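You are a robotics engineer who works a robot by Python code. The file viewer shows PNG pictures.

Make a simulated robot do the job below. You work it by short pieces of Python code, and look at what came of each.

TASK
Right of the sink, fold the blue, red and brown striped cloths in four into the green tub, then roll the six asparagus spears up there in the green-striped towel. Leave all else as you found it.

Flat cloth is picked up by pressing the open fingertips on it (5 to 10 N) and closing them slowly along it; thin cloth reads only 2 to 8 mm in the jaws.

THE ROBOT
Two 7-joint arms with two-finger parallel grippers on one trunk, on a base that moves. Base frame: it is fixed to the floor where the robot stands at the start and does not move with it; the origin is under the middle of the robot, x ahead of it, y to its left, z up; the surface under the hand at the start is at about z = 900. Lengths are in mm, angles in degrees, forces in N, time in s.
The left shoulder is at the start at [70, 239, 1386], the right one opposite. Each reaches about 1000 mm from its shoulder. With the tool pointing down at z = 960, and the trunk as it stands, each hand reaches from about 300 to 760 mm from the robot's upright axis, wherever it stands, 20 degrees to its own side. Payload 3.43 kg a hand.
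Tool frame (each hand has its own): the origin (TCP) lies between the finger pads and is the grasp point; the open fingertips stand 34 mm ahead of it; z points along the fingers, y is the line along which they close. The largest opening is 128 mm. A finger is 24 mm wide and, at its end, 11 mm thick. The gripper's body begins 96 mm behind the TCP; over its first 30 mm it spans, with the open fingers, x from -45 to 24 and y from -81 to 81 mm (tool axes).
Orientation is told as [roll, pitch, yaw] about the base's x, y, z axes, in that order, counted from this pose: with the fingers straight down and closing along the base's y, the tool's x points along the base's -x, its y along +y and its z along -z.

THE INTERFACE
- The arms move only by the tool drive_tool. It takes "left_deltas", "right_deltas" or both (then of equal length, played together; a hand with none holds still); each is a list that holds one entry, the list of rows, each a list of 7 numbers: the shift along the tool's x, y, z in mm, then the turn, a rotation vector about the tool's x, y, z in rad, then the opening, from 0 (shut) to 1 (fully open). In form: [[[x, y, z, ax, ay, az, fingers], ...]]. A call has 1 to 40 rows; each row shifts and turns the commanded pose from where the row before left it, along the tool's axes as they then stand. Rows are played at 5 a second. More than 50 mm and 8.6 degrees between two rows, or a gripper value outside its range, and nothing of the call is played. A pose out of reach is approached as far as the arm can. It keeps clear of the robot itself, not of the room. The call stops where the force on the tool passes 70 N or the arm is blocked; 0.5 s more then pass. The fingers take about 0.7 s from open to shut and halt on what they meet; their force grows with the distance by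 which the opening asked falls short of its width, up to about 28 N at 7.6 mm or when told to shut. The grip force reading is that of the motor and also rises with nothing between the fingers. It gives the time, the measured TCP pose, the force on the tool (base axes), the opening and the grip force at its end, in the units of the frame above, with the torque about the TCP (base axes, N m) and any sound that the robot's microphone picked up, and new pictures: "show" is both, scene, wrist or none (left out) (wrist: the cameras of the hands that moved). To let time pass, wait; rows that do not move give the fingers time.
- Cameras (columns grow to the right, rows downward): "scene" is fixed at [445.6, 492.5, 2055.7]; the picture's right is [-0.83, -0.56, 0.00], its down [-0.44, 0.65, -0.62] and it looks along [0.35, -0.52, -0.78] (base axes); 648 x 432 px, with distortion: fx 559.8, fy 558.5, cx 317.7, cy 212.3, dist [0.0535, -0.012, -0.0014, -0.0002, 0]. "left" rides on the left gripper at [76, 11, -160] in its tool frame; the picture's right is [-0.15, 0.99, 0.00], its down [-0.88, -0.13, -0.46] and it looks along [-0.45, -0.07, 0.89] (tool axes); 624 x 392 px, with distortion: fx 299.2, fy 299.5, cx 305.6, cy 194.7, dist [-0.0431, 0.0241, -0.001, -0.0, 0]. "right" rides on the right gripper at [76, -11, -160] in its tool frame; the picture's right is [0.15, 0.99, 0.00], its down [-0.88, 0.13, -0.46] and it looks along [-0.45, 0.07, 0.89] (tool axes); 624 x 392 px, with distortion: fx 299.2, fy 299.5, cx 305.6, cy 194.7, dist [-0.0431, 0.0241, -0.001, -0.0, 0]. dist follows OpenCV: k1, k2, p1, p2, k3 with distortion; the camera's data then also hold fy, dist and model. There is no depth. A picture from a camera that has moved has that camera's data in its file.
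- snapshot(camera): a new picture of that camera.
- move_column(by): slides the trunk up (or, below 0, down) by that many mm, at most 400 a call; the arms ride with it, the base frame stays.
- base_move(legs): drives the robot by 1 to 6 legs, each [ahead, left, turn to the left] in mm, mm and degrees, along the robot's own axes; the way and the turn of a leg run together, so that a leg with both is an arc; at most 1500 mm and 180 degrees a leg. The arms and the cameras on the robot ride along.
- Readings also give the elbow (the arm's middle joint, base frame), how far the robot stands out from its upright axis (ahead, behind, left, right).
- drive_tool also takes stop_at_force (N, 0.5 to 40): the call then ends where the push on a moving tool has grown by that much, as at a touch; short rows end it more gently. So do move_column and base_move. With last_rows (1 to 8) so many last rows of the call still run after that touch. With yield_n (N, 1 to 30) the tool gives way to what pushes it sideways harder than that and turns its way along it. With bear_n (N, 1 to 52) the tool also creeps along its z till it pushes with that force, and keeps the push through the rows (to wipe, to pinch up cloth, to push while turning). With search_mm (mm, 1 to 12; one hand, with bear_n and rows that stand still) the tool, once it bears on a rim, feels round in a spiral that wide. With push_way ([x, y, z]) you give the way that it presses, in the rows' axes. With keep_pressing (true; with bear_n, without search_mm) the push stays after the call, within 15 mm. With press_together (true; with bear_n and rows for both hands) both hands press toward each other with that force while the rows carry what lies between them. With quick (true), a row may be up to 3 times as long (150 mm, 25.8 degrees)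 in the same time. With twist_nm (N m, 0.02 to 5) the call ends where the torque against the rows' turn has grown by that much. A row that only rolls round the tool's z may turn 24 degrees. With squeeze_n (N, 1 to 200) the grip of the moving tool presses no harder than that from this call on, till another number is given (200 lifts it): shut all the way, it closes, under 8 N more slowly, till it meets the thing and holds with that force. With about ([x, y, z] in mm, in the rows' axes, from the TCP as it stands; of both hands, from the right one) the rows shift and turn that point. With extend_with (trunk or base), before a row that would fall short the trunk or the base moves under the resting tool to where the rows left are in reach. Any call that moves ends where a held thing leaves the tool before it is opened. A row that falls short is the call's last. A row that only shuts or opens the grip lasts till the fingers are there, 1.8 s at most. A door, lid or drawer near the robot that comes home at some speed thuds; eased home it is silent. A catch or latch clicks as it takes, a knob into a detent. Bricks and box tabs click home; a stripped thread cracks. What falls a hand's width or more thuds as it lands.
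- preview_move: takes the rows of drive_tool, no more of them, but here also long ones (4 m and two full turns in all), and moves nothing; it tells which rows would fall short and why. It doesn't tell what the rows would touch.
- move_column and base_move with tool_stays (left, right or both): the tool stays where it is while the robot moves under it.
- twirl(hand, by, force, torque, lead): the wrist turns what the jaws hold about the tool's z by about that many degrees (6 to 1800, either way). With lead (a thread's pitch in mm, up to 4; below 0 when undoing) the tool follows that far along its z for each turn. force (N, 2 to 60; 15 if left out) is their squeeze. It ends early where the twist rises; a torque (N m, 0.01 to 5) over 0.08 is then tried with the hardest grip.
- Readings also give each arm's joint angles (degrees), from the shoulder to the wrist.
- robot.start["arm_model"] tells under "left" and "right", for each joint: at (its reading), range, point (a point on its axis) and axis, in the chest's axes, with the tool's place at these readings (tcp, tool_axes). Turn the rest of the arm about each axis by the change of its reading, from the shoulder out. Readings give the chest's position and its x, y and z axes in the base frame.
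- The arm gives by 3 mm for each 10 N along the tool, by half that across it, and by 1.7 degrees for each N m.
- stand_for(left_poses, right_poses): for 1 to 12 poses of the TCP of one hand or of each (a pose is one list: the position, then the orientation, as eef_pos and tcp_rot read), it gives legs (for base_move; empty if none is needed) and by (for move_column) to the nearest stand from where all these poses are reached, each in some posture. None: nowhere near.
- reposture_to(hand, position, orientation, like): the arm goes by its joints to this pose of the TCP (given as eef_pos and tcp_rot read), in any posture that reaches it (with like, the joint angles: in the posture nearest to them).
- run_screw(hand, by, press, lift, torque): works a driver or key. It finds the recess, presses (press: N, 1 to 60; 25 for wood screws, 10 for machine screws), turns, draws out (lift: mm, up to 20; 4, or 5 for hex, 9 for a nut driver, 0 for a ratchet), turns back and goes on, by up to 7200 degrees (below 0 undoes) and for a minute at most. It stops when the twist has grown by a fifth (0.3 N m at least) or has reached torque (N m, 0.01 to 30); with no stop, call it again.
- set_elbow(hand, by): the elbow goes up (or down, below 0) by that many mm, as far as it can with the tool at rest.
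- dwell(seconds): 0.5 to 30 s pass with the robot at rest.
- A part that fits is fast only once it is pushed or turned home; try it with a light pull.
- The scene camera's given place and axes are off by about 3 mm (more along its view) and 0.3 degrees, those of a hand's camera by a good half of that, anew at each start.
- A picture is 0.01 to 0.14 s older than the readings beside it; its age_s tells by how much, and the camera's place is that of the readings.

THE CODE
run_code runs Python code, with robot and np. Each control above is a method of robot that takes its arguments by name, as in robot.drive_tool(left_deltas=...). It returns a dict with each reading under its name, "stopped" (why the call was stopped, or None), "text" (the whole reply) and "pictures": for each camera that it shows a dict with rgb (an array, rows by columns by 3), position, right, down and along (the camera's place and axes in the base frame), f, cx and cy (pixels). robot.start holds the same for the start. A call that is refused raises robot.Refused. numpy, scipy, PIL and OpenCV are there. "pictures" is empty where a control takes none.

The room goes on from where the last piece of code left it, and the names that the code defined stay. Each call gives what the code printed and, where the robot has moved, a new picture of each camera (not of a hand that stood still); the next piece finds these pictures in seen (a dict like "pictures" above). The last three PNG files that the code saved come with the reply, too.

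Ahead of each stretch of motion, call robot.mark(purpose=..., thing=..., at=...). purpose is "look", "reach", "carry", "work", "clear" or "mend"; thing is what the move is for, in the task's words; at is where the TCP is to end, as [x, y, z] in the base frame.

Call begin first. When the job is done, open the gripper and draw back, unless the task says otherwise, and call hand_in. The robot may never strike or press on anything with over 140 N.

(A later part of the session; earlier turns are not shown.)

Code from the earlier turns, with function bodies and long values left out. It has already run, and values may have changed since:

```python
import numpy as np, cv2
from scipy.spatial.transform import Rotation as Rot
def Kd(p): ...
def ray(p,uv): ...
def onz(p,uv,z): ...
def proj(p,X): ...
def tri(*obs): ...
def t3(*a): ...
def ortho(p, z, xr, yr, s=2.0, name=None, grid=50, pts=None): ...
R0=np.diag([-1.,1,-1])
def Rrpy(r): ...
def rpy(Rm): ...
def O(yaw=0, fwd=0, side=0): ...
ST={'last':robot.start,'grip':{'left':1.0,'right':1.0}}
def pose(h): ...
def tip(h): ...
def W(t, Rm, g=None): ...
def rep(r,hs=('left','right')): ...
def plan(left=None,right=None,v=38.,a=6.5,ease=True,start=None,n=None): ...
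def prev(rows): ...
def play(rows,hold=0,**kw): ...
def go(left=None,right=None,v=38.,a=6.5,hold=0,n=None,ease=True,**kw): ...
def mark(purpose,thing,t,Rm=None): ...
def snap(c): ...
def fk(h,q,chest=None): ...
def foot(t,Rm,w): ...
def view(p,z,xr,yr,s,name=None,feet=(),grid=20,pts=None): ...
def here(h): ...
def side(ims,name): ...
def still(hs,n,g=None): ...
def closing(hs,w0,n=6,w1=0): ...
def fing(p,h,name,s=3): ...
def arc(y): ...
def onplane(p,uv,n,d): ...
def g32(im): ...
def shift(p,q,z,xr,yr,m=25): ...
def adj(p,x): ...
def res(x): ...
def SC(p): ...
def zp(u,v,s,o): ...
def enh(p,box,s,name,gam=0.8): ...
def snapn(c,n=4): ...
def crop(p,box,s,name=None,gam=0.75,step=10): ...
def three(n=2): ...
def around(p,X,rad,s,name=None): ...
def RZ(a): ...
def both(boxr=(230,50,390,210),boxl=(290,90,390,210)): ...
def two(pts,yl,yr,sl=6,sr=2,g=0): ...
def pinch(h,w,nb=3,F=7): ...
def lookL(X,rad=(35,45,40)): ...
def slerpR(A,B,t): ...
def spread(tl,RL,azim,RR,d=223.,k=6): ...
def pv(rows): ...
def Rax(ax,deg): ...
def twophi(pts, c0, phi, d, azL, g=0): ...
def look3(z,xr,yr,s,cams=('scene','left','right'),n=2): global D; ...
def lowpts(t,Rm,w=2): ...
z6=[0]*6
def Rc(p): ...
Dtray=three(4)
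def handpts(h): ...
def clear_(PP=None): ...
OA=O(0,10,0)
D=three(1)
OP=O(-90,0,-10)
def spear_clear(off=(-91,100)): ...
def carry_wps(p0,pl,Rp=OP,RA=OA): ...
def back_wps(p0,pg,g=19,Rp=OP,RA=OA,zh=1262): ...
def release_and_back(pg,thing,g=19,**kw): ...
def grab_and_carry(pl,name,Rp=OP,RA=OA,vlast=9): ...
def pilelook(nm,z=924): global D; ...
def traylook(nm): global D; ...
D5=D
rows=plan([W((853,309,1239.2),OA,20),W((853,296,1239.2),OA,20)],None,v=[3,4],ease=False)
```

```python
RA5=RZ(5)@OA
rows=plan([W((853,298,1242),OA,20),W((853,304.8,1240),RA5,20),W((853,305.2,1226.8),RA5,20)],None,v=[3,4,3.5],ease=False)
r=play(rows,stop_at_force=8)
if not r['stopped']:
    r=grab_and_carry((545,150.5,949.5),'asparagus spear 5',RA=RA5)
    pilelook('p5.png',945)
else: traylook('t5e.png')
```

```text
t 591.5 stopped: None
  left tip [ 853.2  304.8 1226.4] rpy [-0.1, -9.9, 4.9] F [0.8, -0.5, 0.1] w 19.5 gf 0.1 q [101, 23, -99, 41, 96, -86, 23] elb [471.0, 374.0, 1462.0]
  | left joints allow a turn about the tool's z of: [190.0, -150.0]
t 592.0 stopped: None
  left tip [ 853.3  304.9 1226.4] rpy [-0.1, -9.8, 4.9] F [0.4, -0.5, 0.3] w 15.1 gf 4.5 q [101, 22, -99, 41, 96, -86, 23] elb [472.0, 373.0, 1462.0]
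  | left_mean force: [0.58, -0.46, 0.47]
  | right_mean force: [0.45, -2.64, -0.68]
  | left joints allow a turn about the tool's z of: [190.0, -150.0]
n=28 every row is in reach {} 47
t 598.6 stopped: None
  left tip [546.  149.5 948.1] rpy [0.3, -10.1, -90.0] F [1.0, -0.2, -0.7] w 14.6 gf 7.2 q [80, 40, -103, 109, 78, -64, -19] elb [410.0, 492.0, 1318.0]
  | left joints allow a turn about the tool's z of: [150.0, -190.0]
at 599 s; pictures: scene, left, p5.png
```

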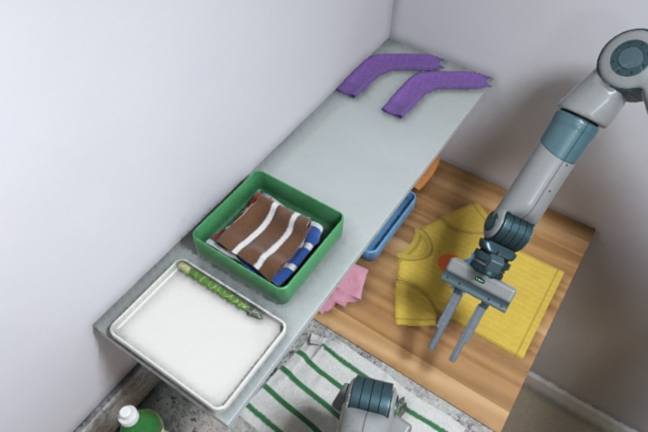

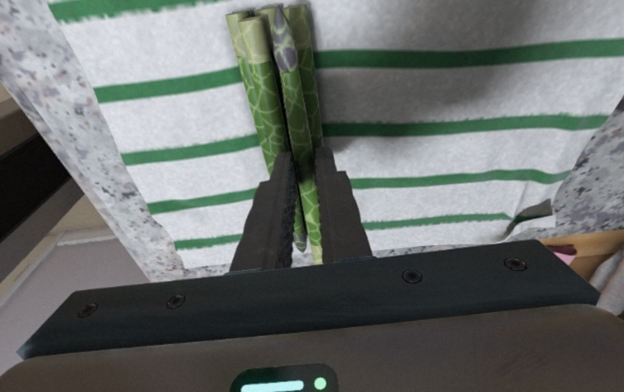

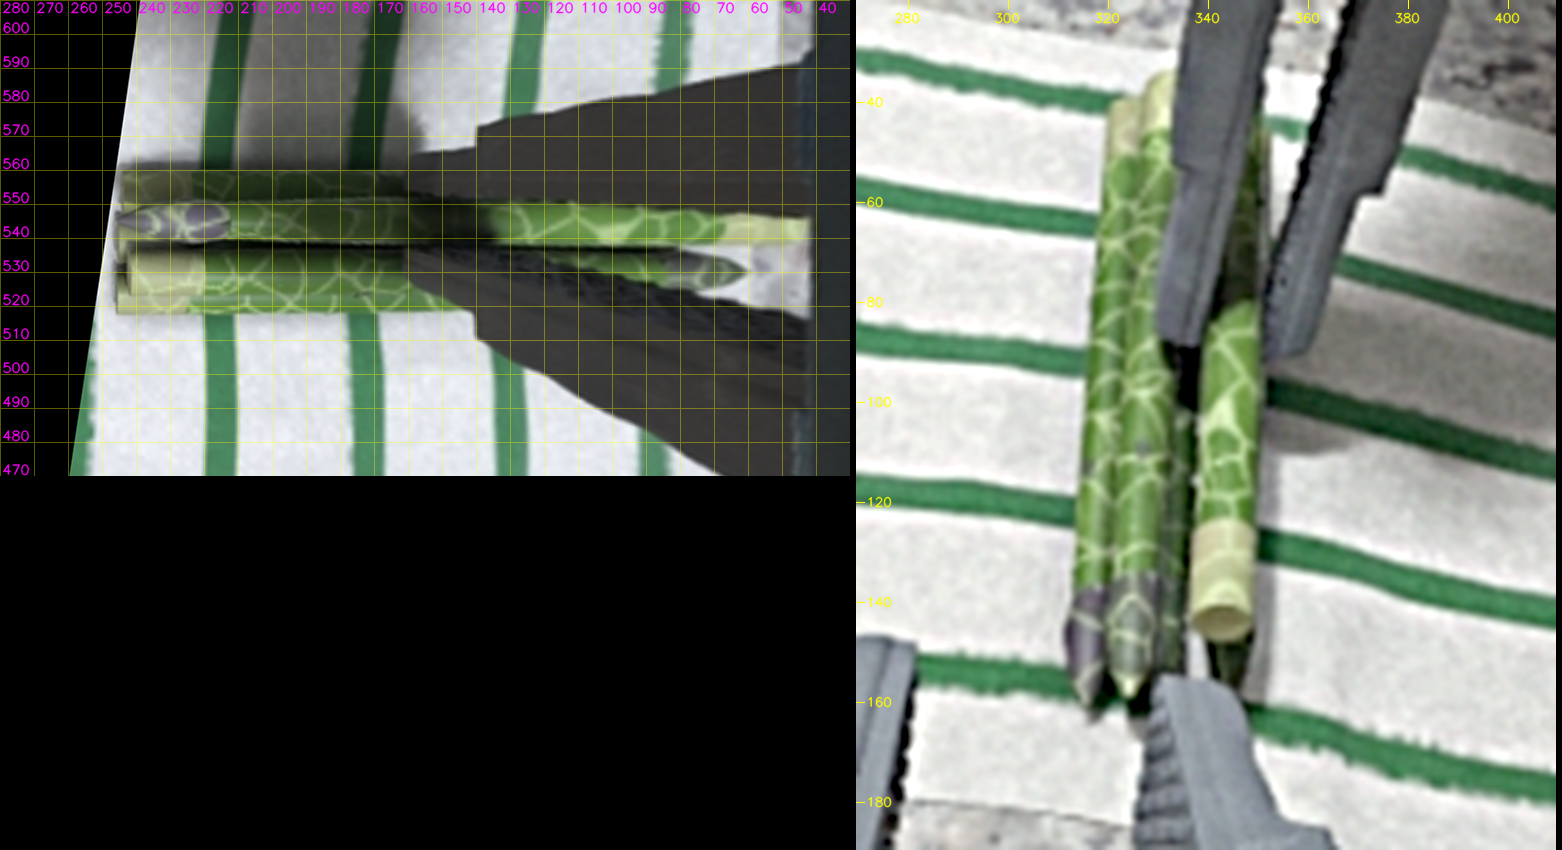

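```python
r=release_and_back((860,191.5,1226.5),('asparagus spear 5','asparagus spear 6'),g=20,zh=1258)
traylook('t6.png')
```

```text
n=24 every row is in reach {}
t 599.1 stopped: None
  left tip [545.6 149.8 948.2] rpy [0.2, -10.1, -90.0] F [0.6, -0.6, -0.5] w 19.5 gf 0.1 q [80, 40, -103, 109, 78, -64, -19] elb [410.0, 493.0, 1318.0]
  | left_mean force: [0.78, -0.39, -0.35]
  | right_mean force: [0.85, -2.39, -0.57]
  | left joints allow a turn about the tool's z of: [150.0, -190.0]
t 605.2 stopped: None
  left tip [ 860.8  191.7 1257.9] rpy [0.0, -9.8, 0.0] F [0.5, -0.9, 0.0] w 19.5 gf 0.0 q [103, 11, -98, 33, 98, -88, 22] elb [487.0, 289.0, 1478.0]
  | left joints allow a turn about the tool's z of: [190.0, -150.0]
at 605 s; pictures: scene, left, t6.png
```

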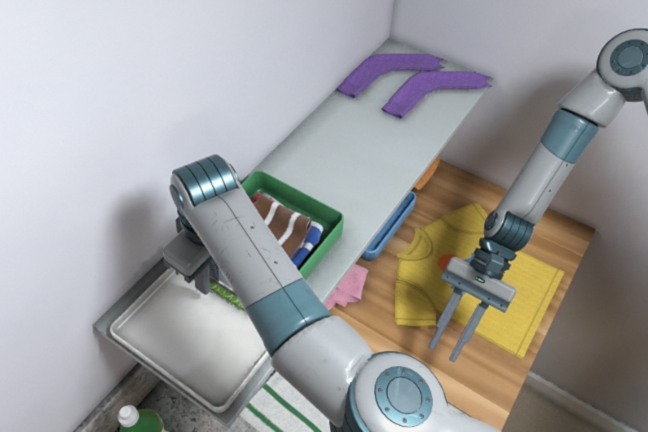

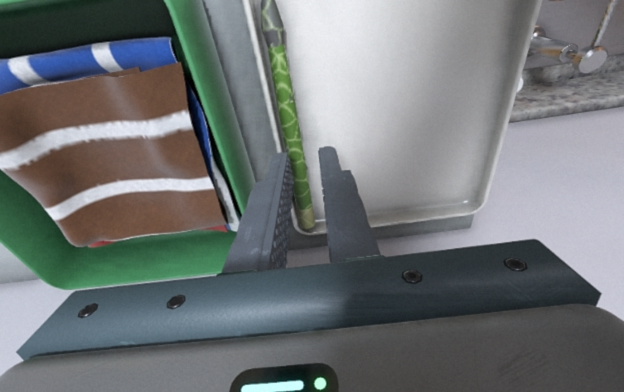

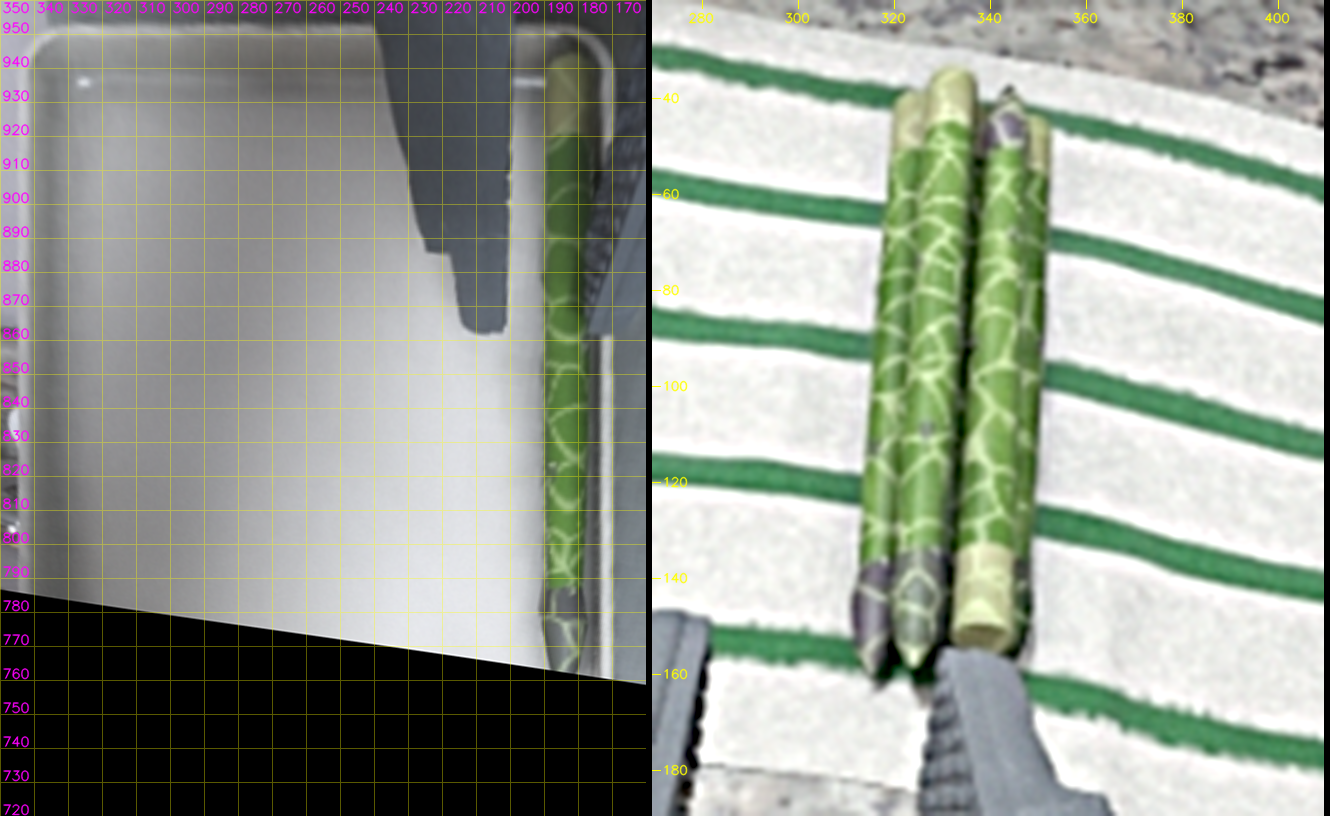

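```python
rows=plan([W((862,198.8,1248),OA,20),W((862,198.8,1242),OA,20),W((862,199,1237),OA,20)],None,v=[5,3,2.5],ease=False)
r=play(rows,stop_at_force=3.5)
p=tip('left')
if r['stopped'] and 1238<p[2]<1243.5:
    rows=plan([W((862,p[1]+3,p[2]-0.8),OA,20),W((862,p[1]+18,p[2]-0.9),OA,20)],None,v=[3,4],ease=False)
    r=play(rows,stop_at_force=9)
traylook('t6b.png')
```

```text
t 607.3 stopped: stopped in row 7 (left hand): the force on the tool changed by as much as was asked; the commanded pose now lies on the row's line, as far along as the tool got
  left tip [ 861.8  198.2 1240. ] rpy [0.0, -9.7, 0.0] F [0.6, -0.7, 0.8] w 19.5 gf 0.1 q [101, 12, -98, 35, 97, -87, 22] elb [488.0, 298.0, 1468.0]
  | left joints allow a turn about the tool's z of: [190.0, -150.0]
  | stopped in row 7 (left hand): the force on the tool changed by as much as was asked; the commanded pose now lies on the row's line, as far along as the tool got
t 608.8 stopped: None
  left tip [ 861.5  216.9 1240.5] rpy [0.1, -10.1, 0.0] F [-0.6, -0.7, 2.8] w 19.8 gf 0.1 q [101, 14, -97, 36, 96, -87, 22] elb [486.0, 313.0, 1468.0]
  | left joints allow a turn about the tool's z of: [190.0, -150.0]
at 609 s; pictures: scene, left, t6b.png
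```

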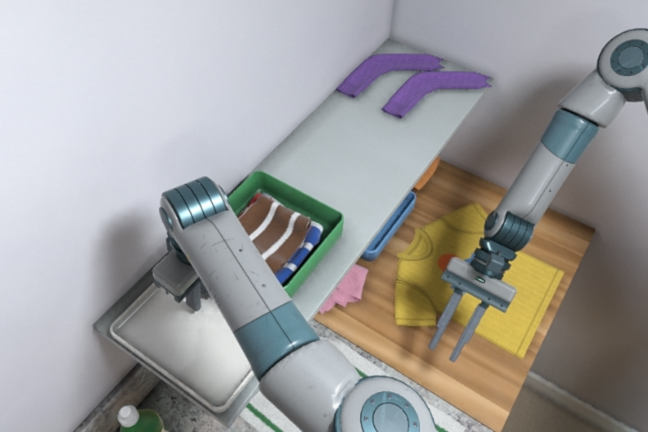

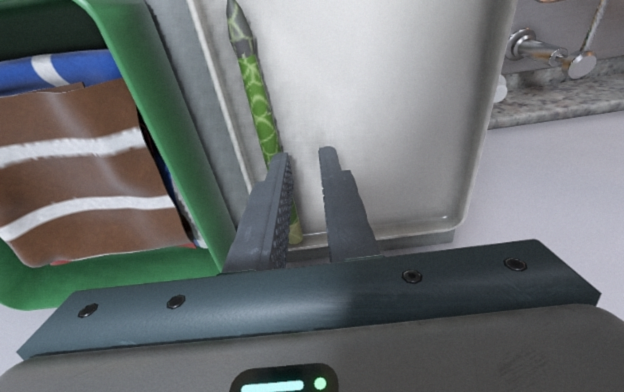

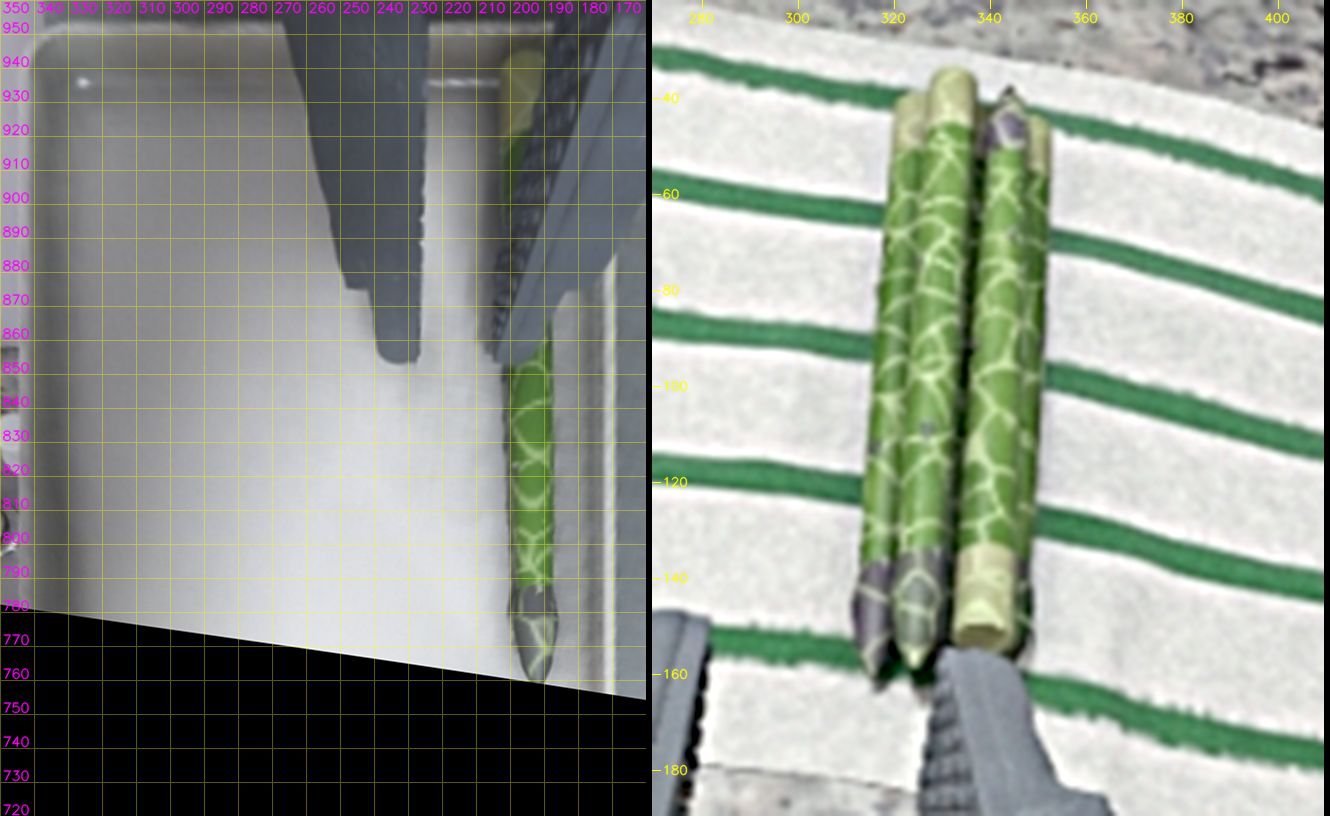

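```python
rows=plan([W((861,214,1243),OA,20),W((856,200.3,1242.3),OA,20),W((856,199.8,1238.3),OA,20),W((856,204.5,1236),OA,20),W((856,207,1232),OA,20),W((856,207,1226.8),OA,20)],None,v=[4,5,2.5,2.5,2.5,2.8],ease=False)
r=play(rows,stop_at_force=8)
if not r['stopped']:
    r=grab_and_carry((537,146.5,950),'asparagus spear 6')
    pilelook('p6.png',950)
else: traylook('t6c.png')
```

```text
t 611.3 stopped: stopped in row 10 (left hand): the force on the tool changed by as much as was asked; the commanded pose now lies on the row's line, as far along as the tool got
  left tip [ 855.6  201.7 1240. ] rpy [-0.5, -10.4, 0.0] F [0.5, -1.0, 0.7] w 19.8 gf 0.0 q [101, 15, -96, 41, 95, -86, 26] elb [484.0, 320.0, 1468.0]
  | left joints allow a turn about the tool's z of: [190.0, -150.0]
  | stopped in row 10 (left hand): the force on the tool changed by as much as was asked; the commanded pose now lies on the row's line, as far along as the tool got
at 611 s; pictures: scene, left, t6c.png
```

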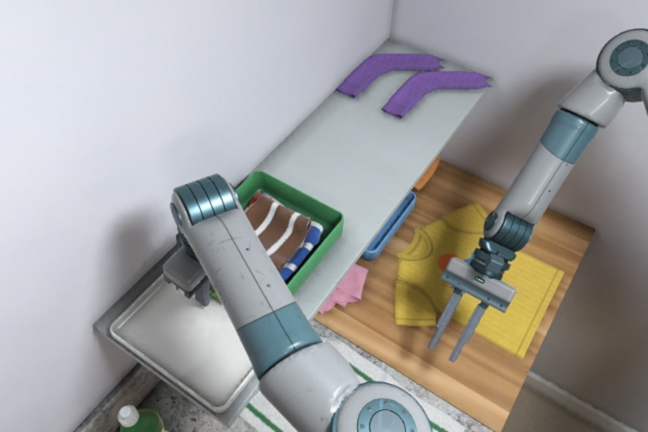

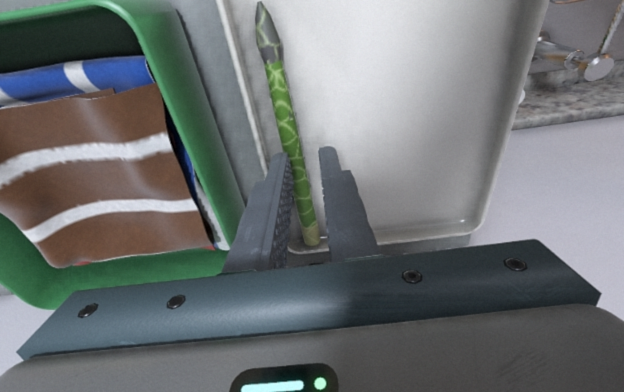

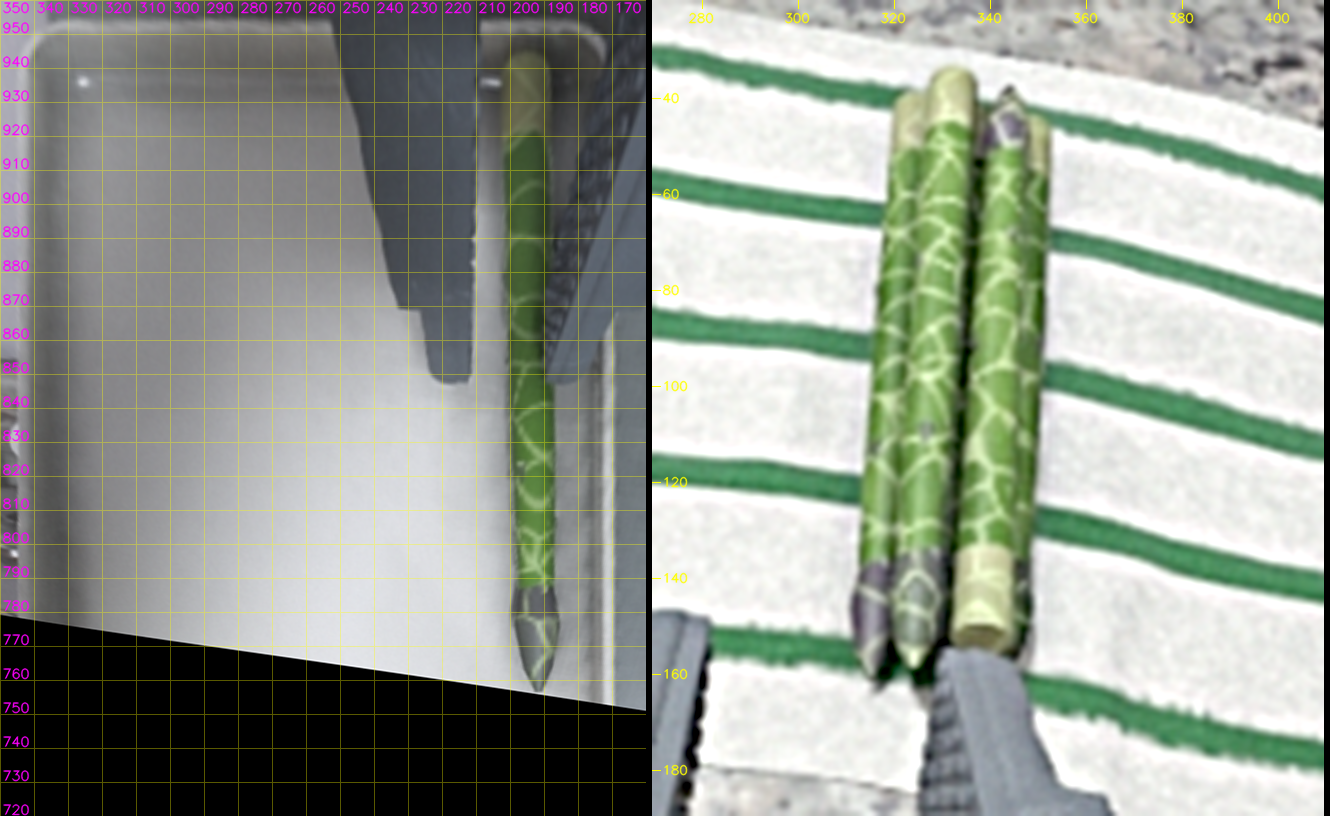

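```python
rows=plan([W((856,204.5,1239.0),OA,20),W((856,216,1239.0),OA,20)],None,v=[3,4],ease=False)
r=play(rows,stop_at_force=9)
traylook('t6d.png')
```

```text
t 613.0 stopped: stopped in row 4 (left hand): the force on the tool changed by as much as was asked; the commanded pose now lies on the row's line, as far along as the tool got
  left tip [ 855.8  216.8 1239.9] rpy [0.3, -9.8, -0.1] F [0.4, -0.4, 1.8] w 19.5 gf 0.0 q [101, 15, -96, 39, 95, -87, 24] elb [484.0, 321.0, 1467.0]
  | left joints allow a turn about the tool's z of: [190.0, -150.0]
  | stopped in row 4 (left hand): the force on the tool changed by as much as was asked; the commanded pose now lies on the row's line, as far along as the tool got
at 613 s; pictures: scene, left, t6d.png
```

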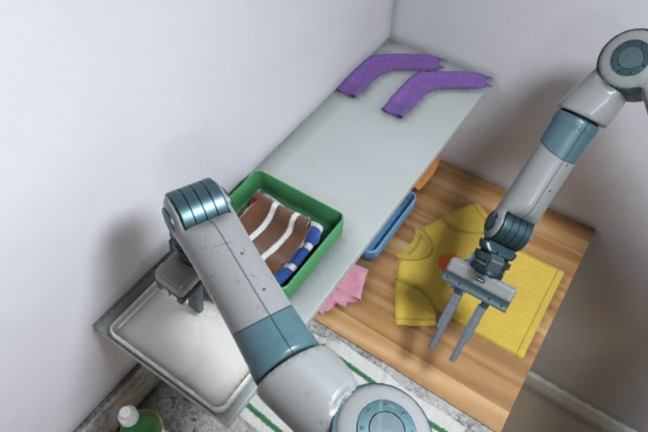

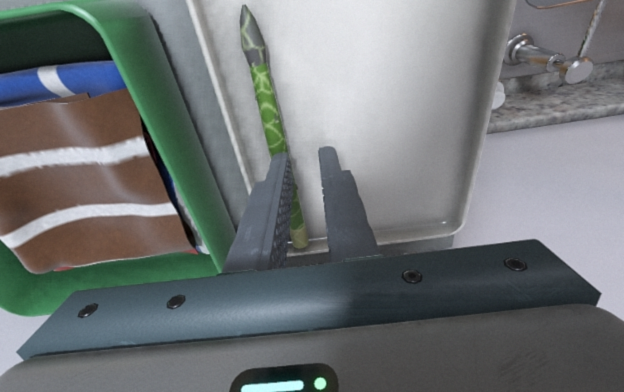

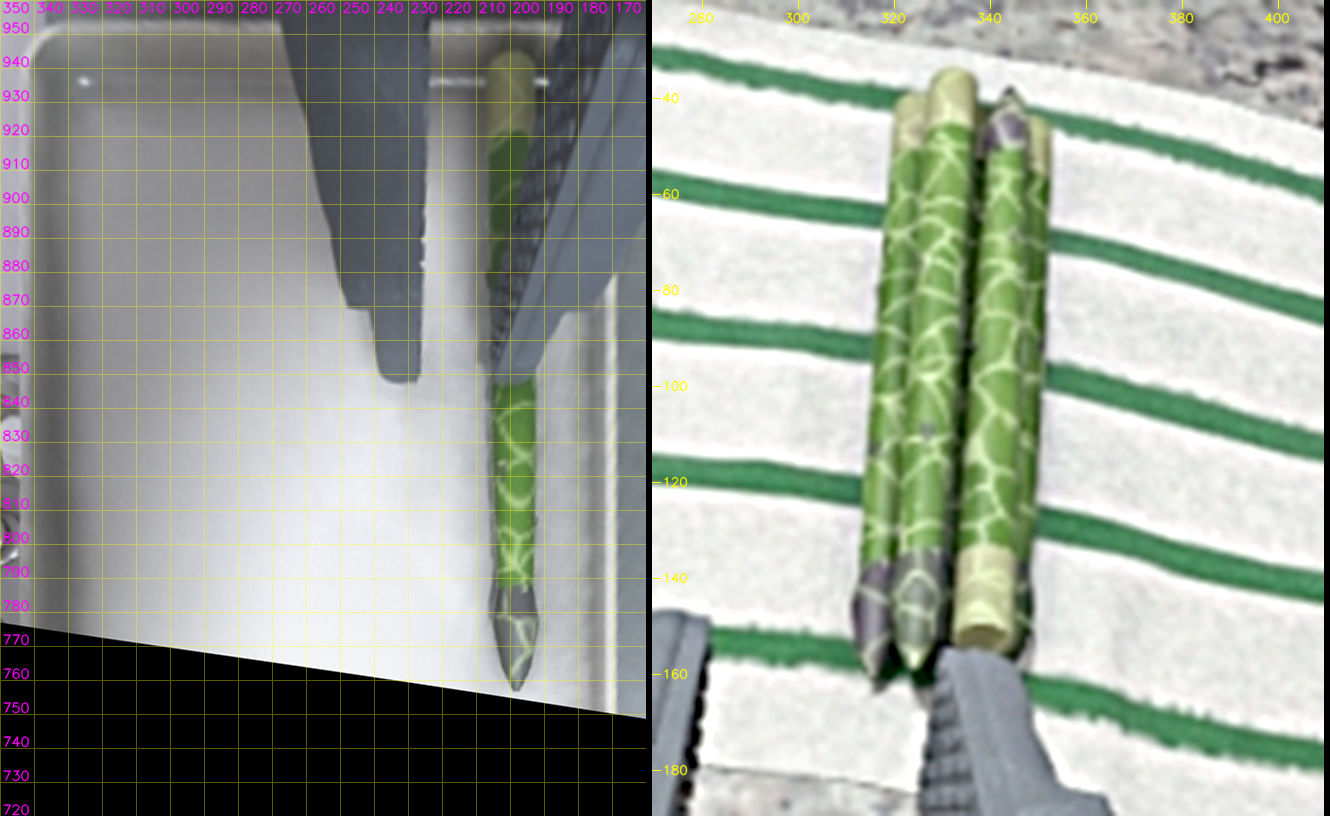

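```python
rows=plan([W((856,214,1243),OA,20),W((856,199.8,1242.5),OA,20),W((856,199.2,1240),OA,20),W((856,199.8,1235),OA,20),W((856,205.5,1232),OA,20),W((856,206,1226.8),OA,20)],None,v=[4,5,2.5,2.5,2.5,2.8],ease=False)
r=play(rows,stop_at_force=8)
if not r['stopped']:
    r=grab_and_carry((537,146.5,950),'asparagus spear 6')
    pilelook('p6.png',950)
else: traylook('t6e.png')
```

```text
t 615.7 stopped: None
  left tip [ 856.5  205.5 1226.3] rpy [0.4, -9.8, -0.1] F [1.1, -1.1, 2.0] w 19.5 gf 0.0 q [100, 15, -96, 40, 94, -87, 25] elb [487.0, 317.0, 1459.0]
  | left joints allow a turn about the tool's z of: [190.0, -150.0]
t 616.5 stopped: None
  left tip [ 856.4  205.2 1226.2] rpy [0.2, -9.9, -0.1] F [0.0, -1.8, 1.9] w 14.8 gf 6.7 q [100, 15, -95, 40, 94, -86, 25] elb [487.0, 318.0, 1458.0]
  | left_mean force: [0.8, -1.26, 2.31]
  | right_mean force: [0.81, -2.18, -0.82]
  | left joints allow a turn about the tool's z of: [190.0, -150.0]
n=27 every row is in reach {} 23
t 623.0 stopped: None
  left tip [538.8 145.5 947.8] rpy [0.1, -9.9, -89.9] F [0.4, -0.5, -0.8] w 14.8 gf 6.8 q [77, 40, -99, 110, 76, -67, -18] elb [406.0, 493.0, 1301.0]
  | left joints allow a turn about the tool's z of: [150.0, -190.0]
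at 623 s; pictures: scene, left, p6.png
```

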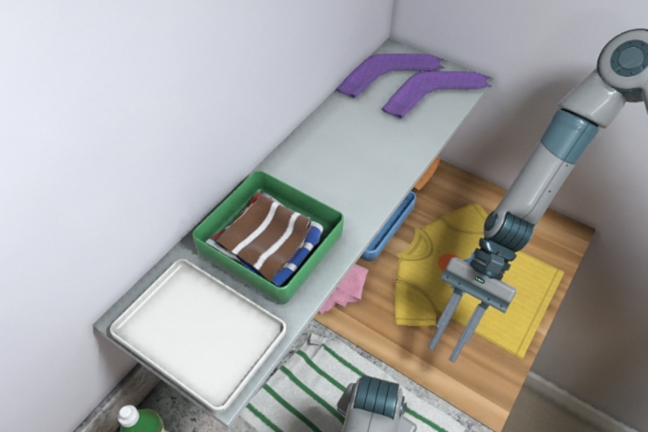

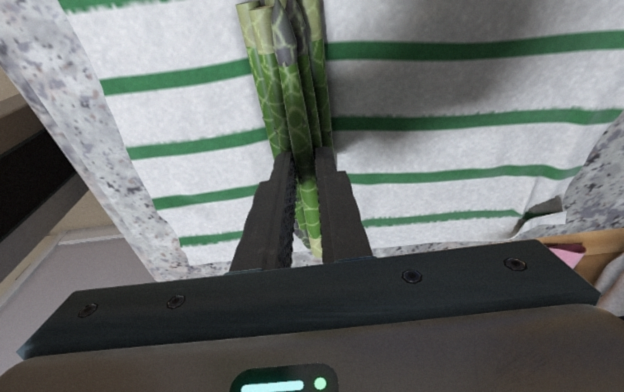

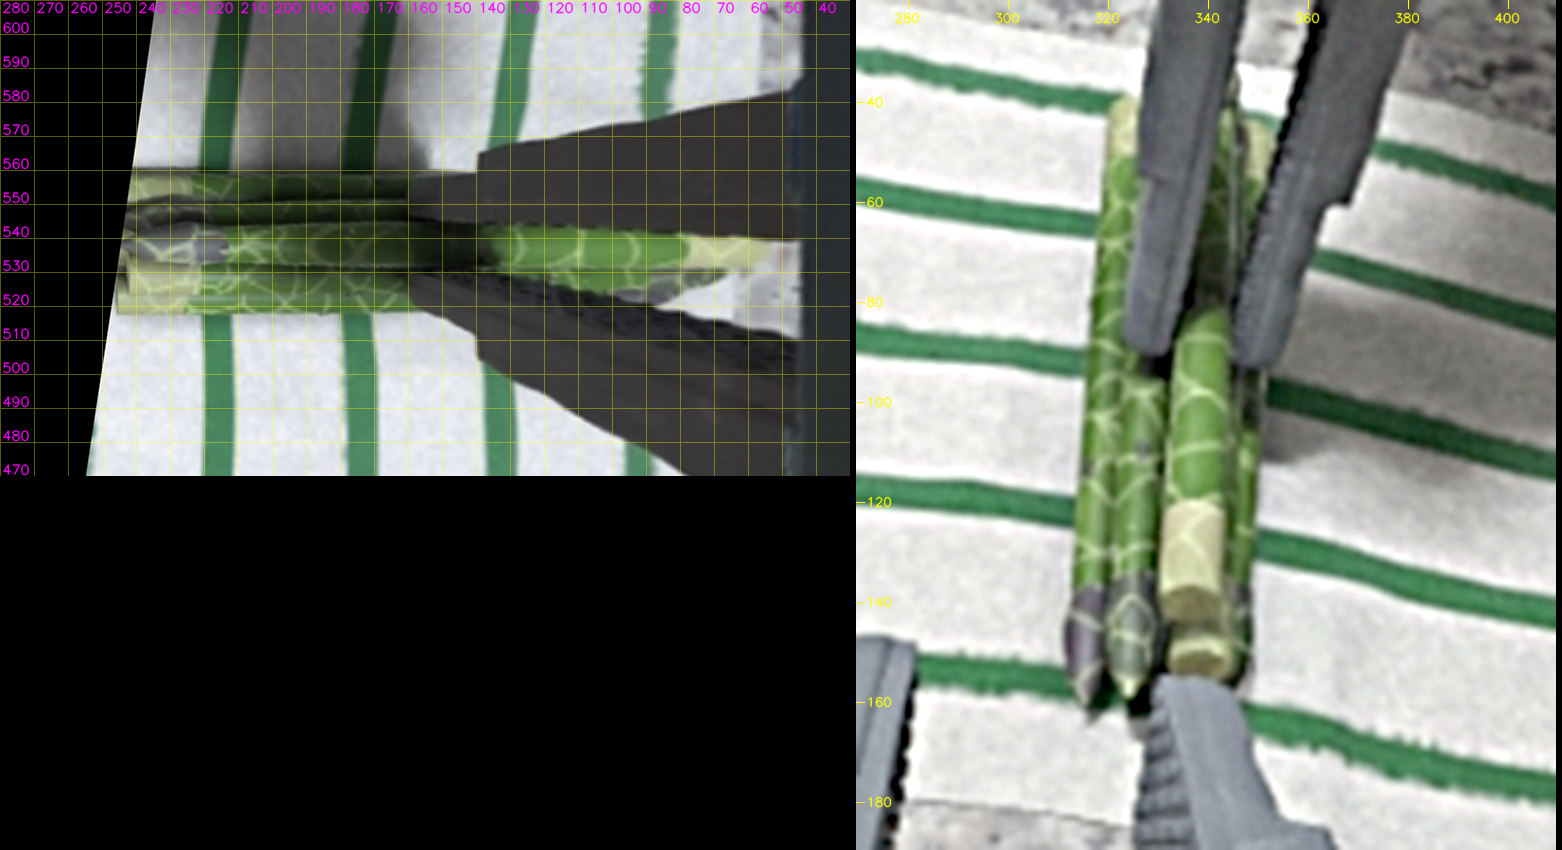

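```python
r=ST['last'];print({k:r[k] for k in r if 'chest' in k or 'trunk' in k or 'column' in k or 'base' in k})
print([ (j.get('range'),np.round(j['point'])) for j in robot.start['arm_model']['left']['joints']] if 'joints' in robot.start['arm_model']['left'] else robot.start['arm_model']['left'])
def pose6(t,Rm):
    tcp=np.array(t,float)-Rm[:,2]*34
    e=Rot.from_matrix(Rm@R0.T).as_euler('xyz',degrees=True)
    return [float(x) for x in (*tcp,*e)]
L=[pose6((431,236,917),O(-90,0,-6)),pose6((465,205,928),O(-90,30,-12)),pose6((465,205,935),O(-90,-42,-12))]
Rr=[pose6((423,76,917),O(-90,0,6)),pose6((465,100,928),O(-90,30,14)),pose6((465,100,935),O(-90,-42,14))]
print(robot.stand_for(left_poses=L,right_poses=Rr)['text'][:600])
```

```text
{'trunk travel left (down, up)': [-869.0, 71.0], 'chest position': [5.9, 0.2, 1386.6], 'chest axes': [[1.0, 0.0, -0.0043], [0.0, 1.0, -0.0001], [0.0043, 0.0001, 1.0]]}
{'at': [131.05, 46.33, -89.46, 124.04, 130.61, -98.25, 81.05], 'range': [[-66.0, 170.0], [-23.0, 147.0], [-147.0, 147.0], [2.0, 144.0], [-164.0, 164.0], [-115.0, 115.0], [-172.0, 172.0]], 'point': [[65.1, 162.9, 0.6], [65.1, 239.0, 0.7], [131.8, 332.0, 59.2], [305.1, 526.3, 211.6], [345.6, 428.0, 248.5], [381.0, 204.3, 281.9], [381.4, 204.3, 226.9]], 'axis': [[0.0, -1.0, -0.0003], [-0.6594, -0.0002, 0.7518], [-0.5191, -0.7232, -0.4556], [0.6646, -0.0063, -0.7472], [-0.1548, 0.9771, -0.146], [-0.9875, -0.1574, -0.0058], [-0.0061, 0.0017, 1.0]], 'slides': [False, False, False, False, False, False, False], 'tcp': [382.5, 204.0, 45.9], 'tool_axes': [[-1.0, -0.0018, -0.0061], [-0.0018, 1.0, -0.0017], [0.0061, -0.0017, -1.0]]}
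legs: [[0.0, 150.0, 0.0]]
by: -100.0
at 623 s; pictures: scene
```

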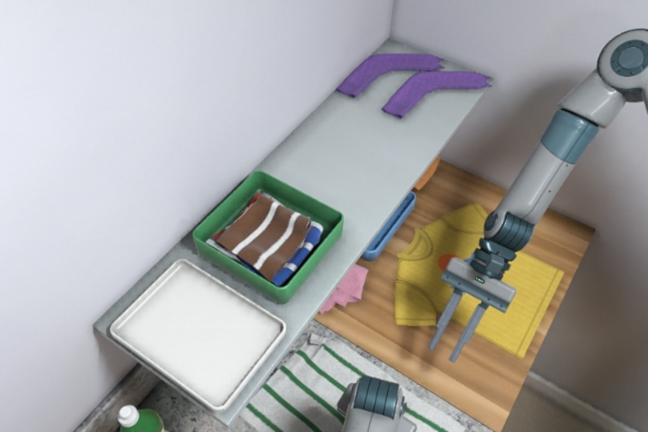

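```python
def longrows(h,wps):
    t0,R_=tip(h),pose(h)[1];p=t0-R_[:,2]*34;rows=[]
    for t,Rm in wps:
        q=np.array(t,float)-Rm[:,2]*34
        rows.append([float(x) for x in (*(R_.T@(q-p)),*Rot.from_matrix(R_.T@Rm).as_rotvec(),0.3)]);p,R_=q,Rm
    return rows
def seq(xb,yl,yr,sl,sr,ph):
    L=[((500,190,1000),O(-90,0,-8)),((431,236,917),O(-90,0,-6)),((500,236,995),O(-90,0,-6)),((546,236,955),O(-90,0,-6)),((520,yl,990),O(-90,10,-sl)),((523,yl,925),O(-90,12,-sl))]+[((xb,yl,932),O(-90,f,-sl)) for f in ph]
    R_=[((450,40,980),O(-90,0,25)),((423,76,917),O(-90,0,6)),((500,76,995),O(-90,0,6)),((546,76,955),O(-90,0,6)),((520,yr,990),O(-90,10,sr)),((523,yr,925),O(-90,12,sr))]+[((xb,yr,932),O(-90,f,sr)) for f in ph]
    return L,R_
ph=(-10,-20,-30,-40,-50,-20,0,10,20,25,30,35)
for xb in (465,):
    L,R_=seq(xb,205,100,10,16,ph)
    print('L',pv({'left':longrows('left',L)}))
    print('R',pv({'right':longrows('right',R_)}))
    print('B',pv({'left':longrows('left',L),'right':longrows('right',R_)}))
```

```text
L n=18 every row is in reach
R n=18 right hand would fall short: row 4 (row 4: the arm would meet the other arm; short by 38.0 mm and 0.0 degrees)
B n=18 every row is in reach
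at 623 s; pictures: scene
```

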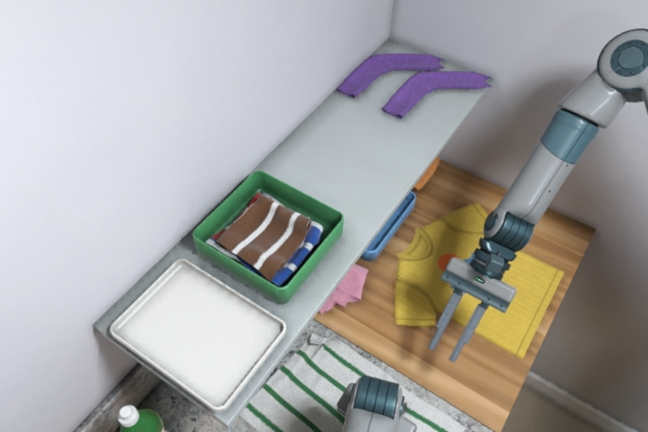

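```python
p0=tip('left')
OLp,ORp=O(-90,0,-6),O(-90,0,6)
st={'left':(p0,pose('left')[1],20/128.)}
Lw=[W(p0+[0,0,26],OP,20),W((490,200,990),O(-90,0,-8),28),W((434,234,955),OLp,32),W((432,236,930),OLp,32)]
Rw=[W((490,-12,1036),O(-90,0,46),32),W((455,30,1005),O(-90,0,26),32),W((425,72,957),O(-90,0,8),32),W((423,76,930),ORp,32)]
rows=plan(Lw,Rw,v=[14,32,32,14],a=7.5,start=st)
t=pv(rows);c=clear_();print(t,c)
assert 'every row' in t
mark('clear','asparagus spear 6',p0+[0,0,26],OP)
play({'left':[z6+[20/128.]]})
mark('reach','green-striped towel, near hem',(432,236,917),OLp)
r=play(rows)
D=three(3)
side([view(D[c],917,(370,620),(0,320),2.6,grid=10) for c in('left','right')],'h1.png')
side([crop(D['left'],(0,0,624,392),1.4,step=50),crop(D['right'],(0,0,624,392),1.4,step=50)],'h1b.png')
```

```text
n=12 every row is in reach {}
t 623.5 stopped: None
  left tip [538.6 145.8 947.9] rpy [0.1, -9.9, -89.9] F [0.6, -0.8, -0.3] w 19.8 gf 0.0 q [77, 41, -99, 110, 77, -67, -18] elb [406.0, 494.0, 1301.0]
  | left_mean force: [0.55, -0.49, -0.44]
  | right_mean force: [0.73, -2.32, -0.69]
  | left joints allow a turn about the tool's z of: [150.0, -190.0]
t 626.6 stopped: None
  left tip [432.1 236.6 930.1] rpy [0.0, -6.1, -89.8] F [0.1, -0.4, -0.3] w 30.7 gf 0.0 q [74, 55, -104, 128, 66, -69, -12] elb [330.0, 571.0, 1303.0]
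  right tip [423.2  77.1 929.5] rpy [-0.1, 5.7, -90.0] F [0.6, 0.8, 0.0] w 31.7 gf 0.0 q [96, -1, -128, 112, -103, 47, 26] elb [498.0, -205.0, 1410.0]
  | left joints allow a turn about the tool's z of: [170.0, -190.0]
  | right joints allow a turn about the tool's z of: [180.0, -210.0]
at 627 s; pictures: scene, right, left, h1.png, h1b.png
```

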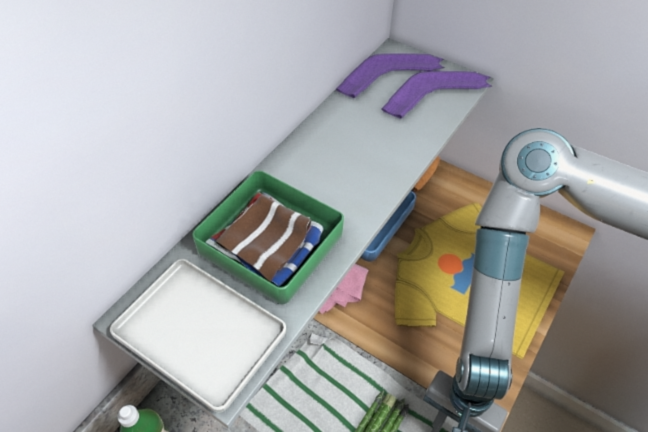

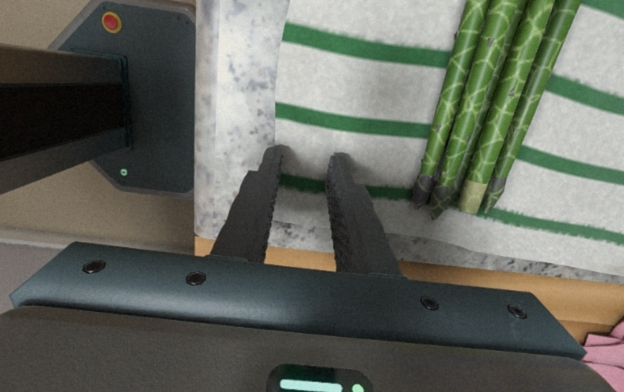

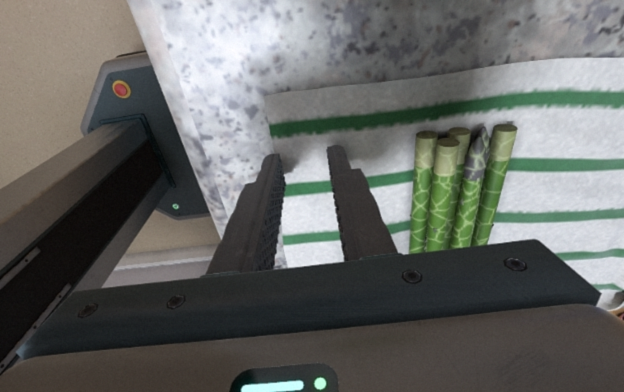

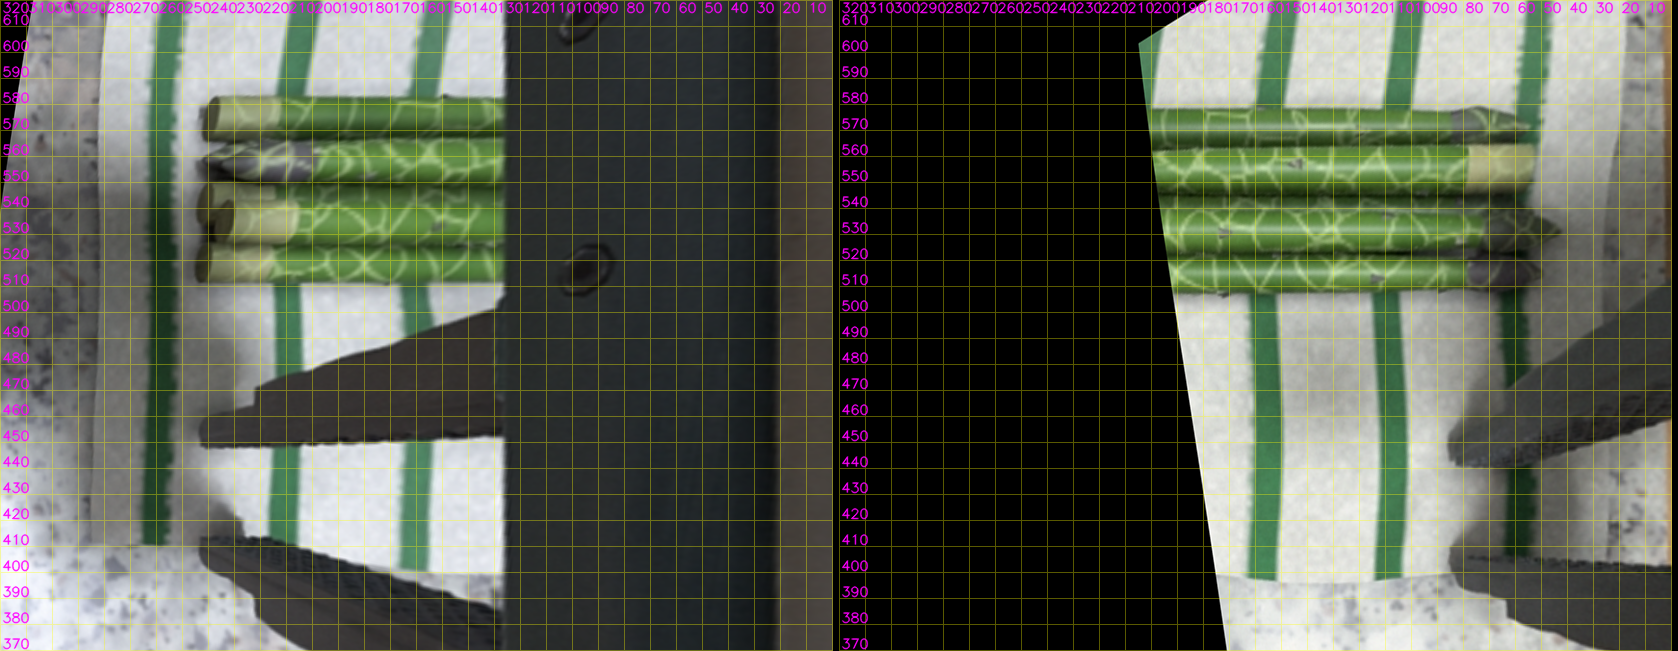

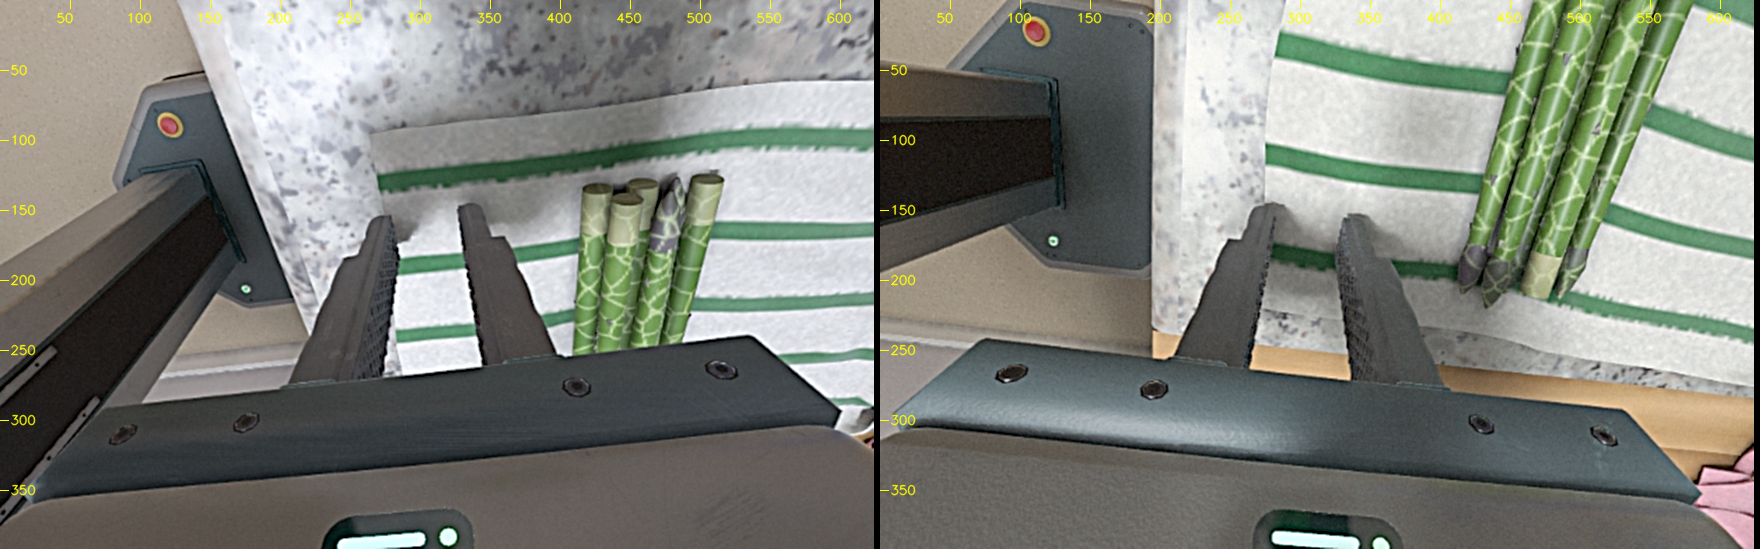

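```python
Dh=D=three(5)
side([crop(D['left'],(395,105,535,260),4.6,step=20,gam=0.6),crop(D['right'],(400,100,540,235),4.6,step=20,gam=0.6),crop(D['scene'],(345,380,420,432),6,step=20)],'h2.png')
for nm,uv,z in(('butt1',(426,134),924),('butt4',(447,143),937),('butt3',(459,131),924),('tip',(484,126),930),('butt2',(505,128),924)):
    print(nm,[onz(D['left'],uv,zz).round() for zz in(924,937)])
print(D['left']['position'],D['right']['position'])
```

```text
butt1 [array([516., 245., 924.]), array([511., 251., 937.])]
butt4 [array([531., 237., 924.]), array([525., 243., 937.])]
butt3 [array([538., 244., 924.]), array([532., 250., 937.])]
tip [array([555., 246., 924.]), array([547., 251., 937.])]
butt2 [array([570., 242., 924.]), array([561., 248., 937.])]
[ 442.8  332.8 1114. ] [ 412.5  131.7 1129.3]
at 627 s; pictures: h2.png
```

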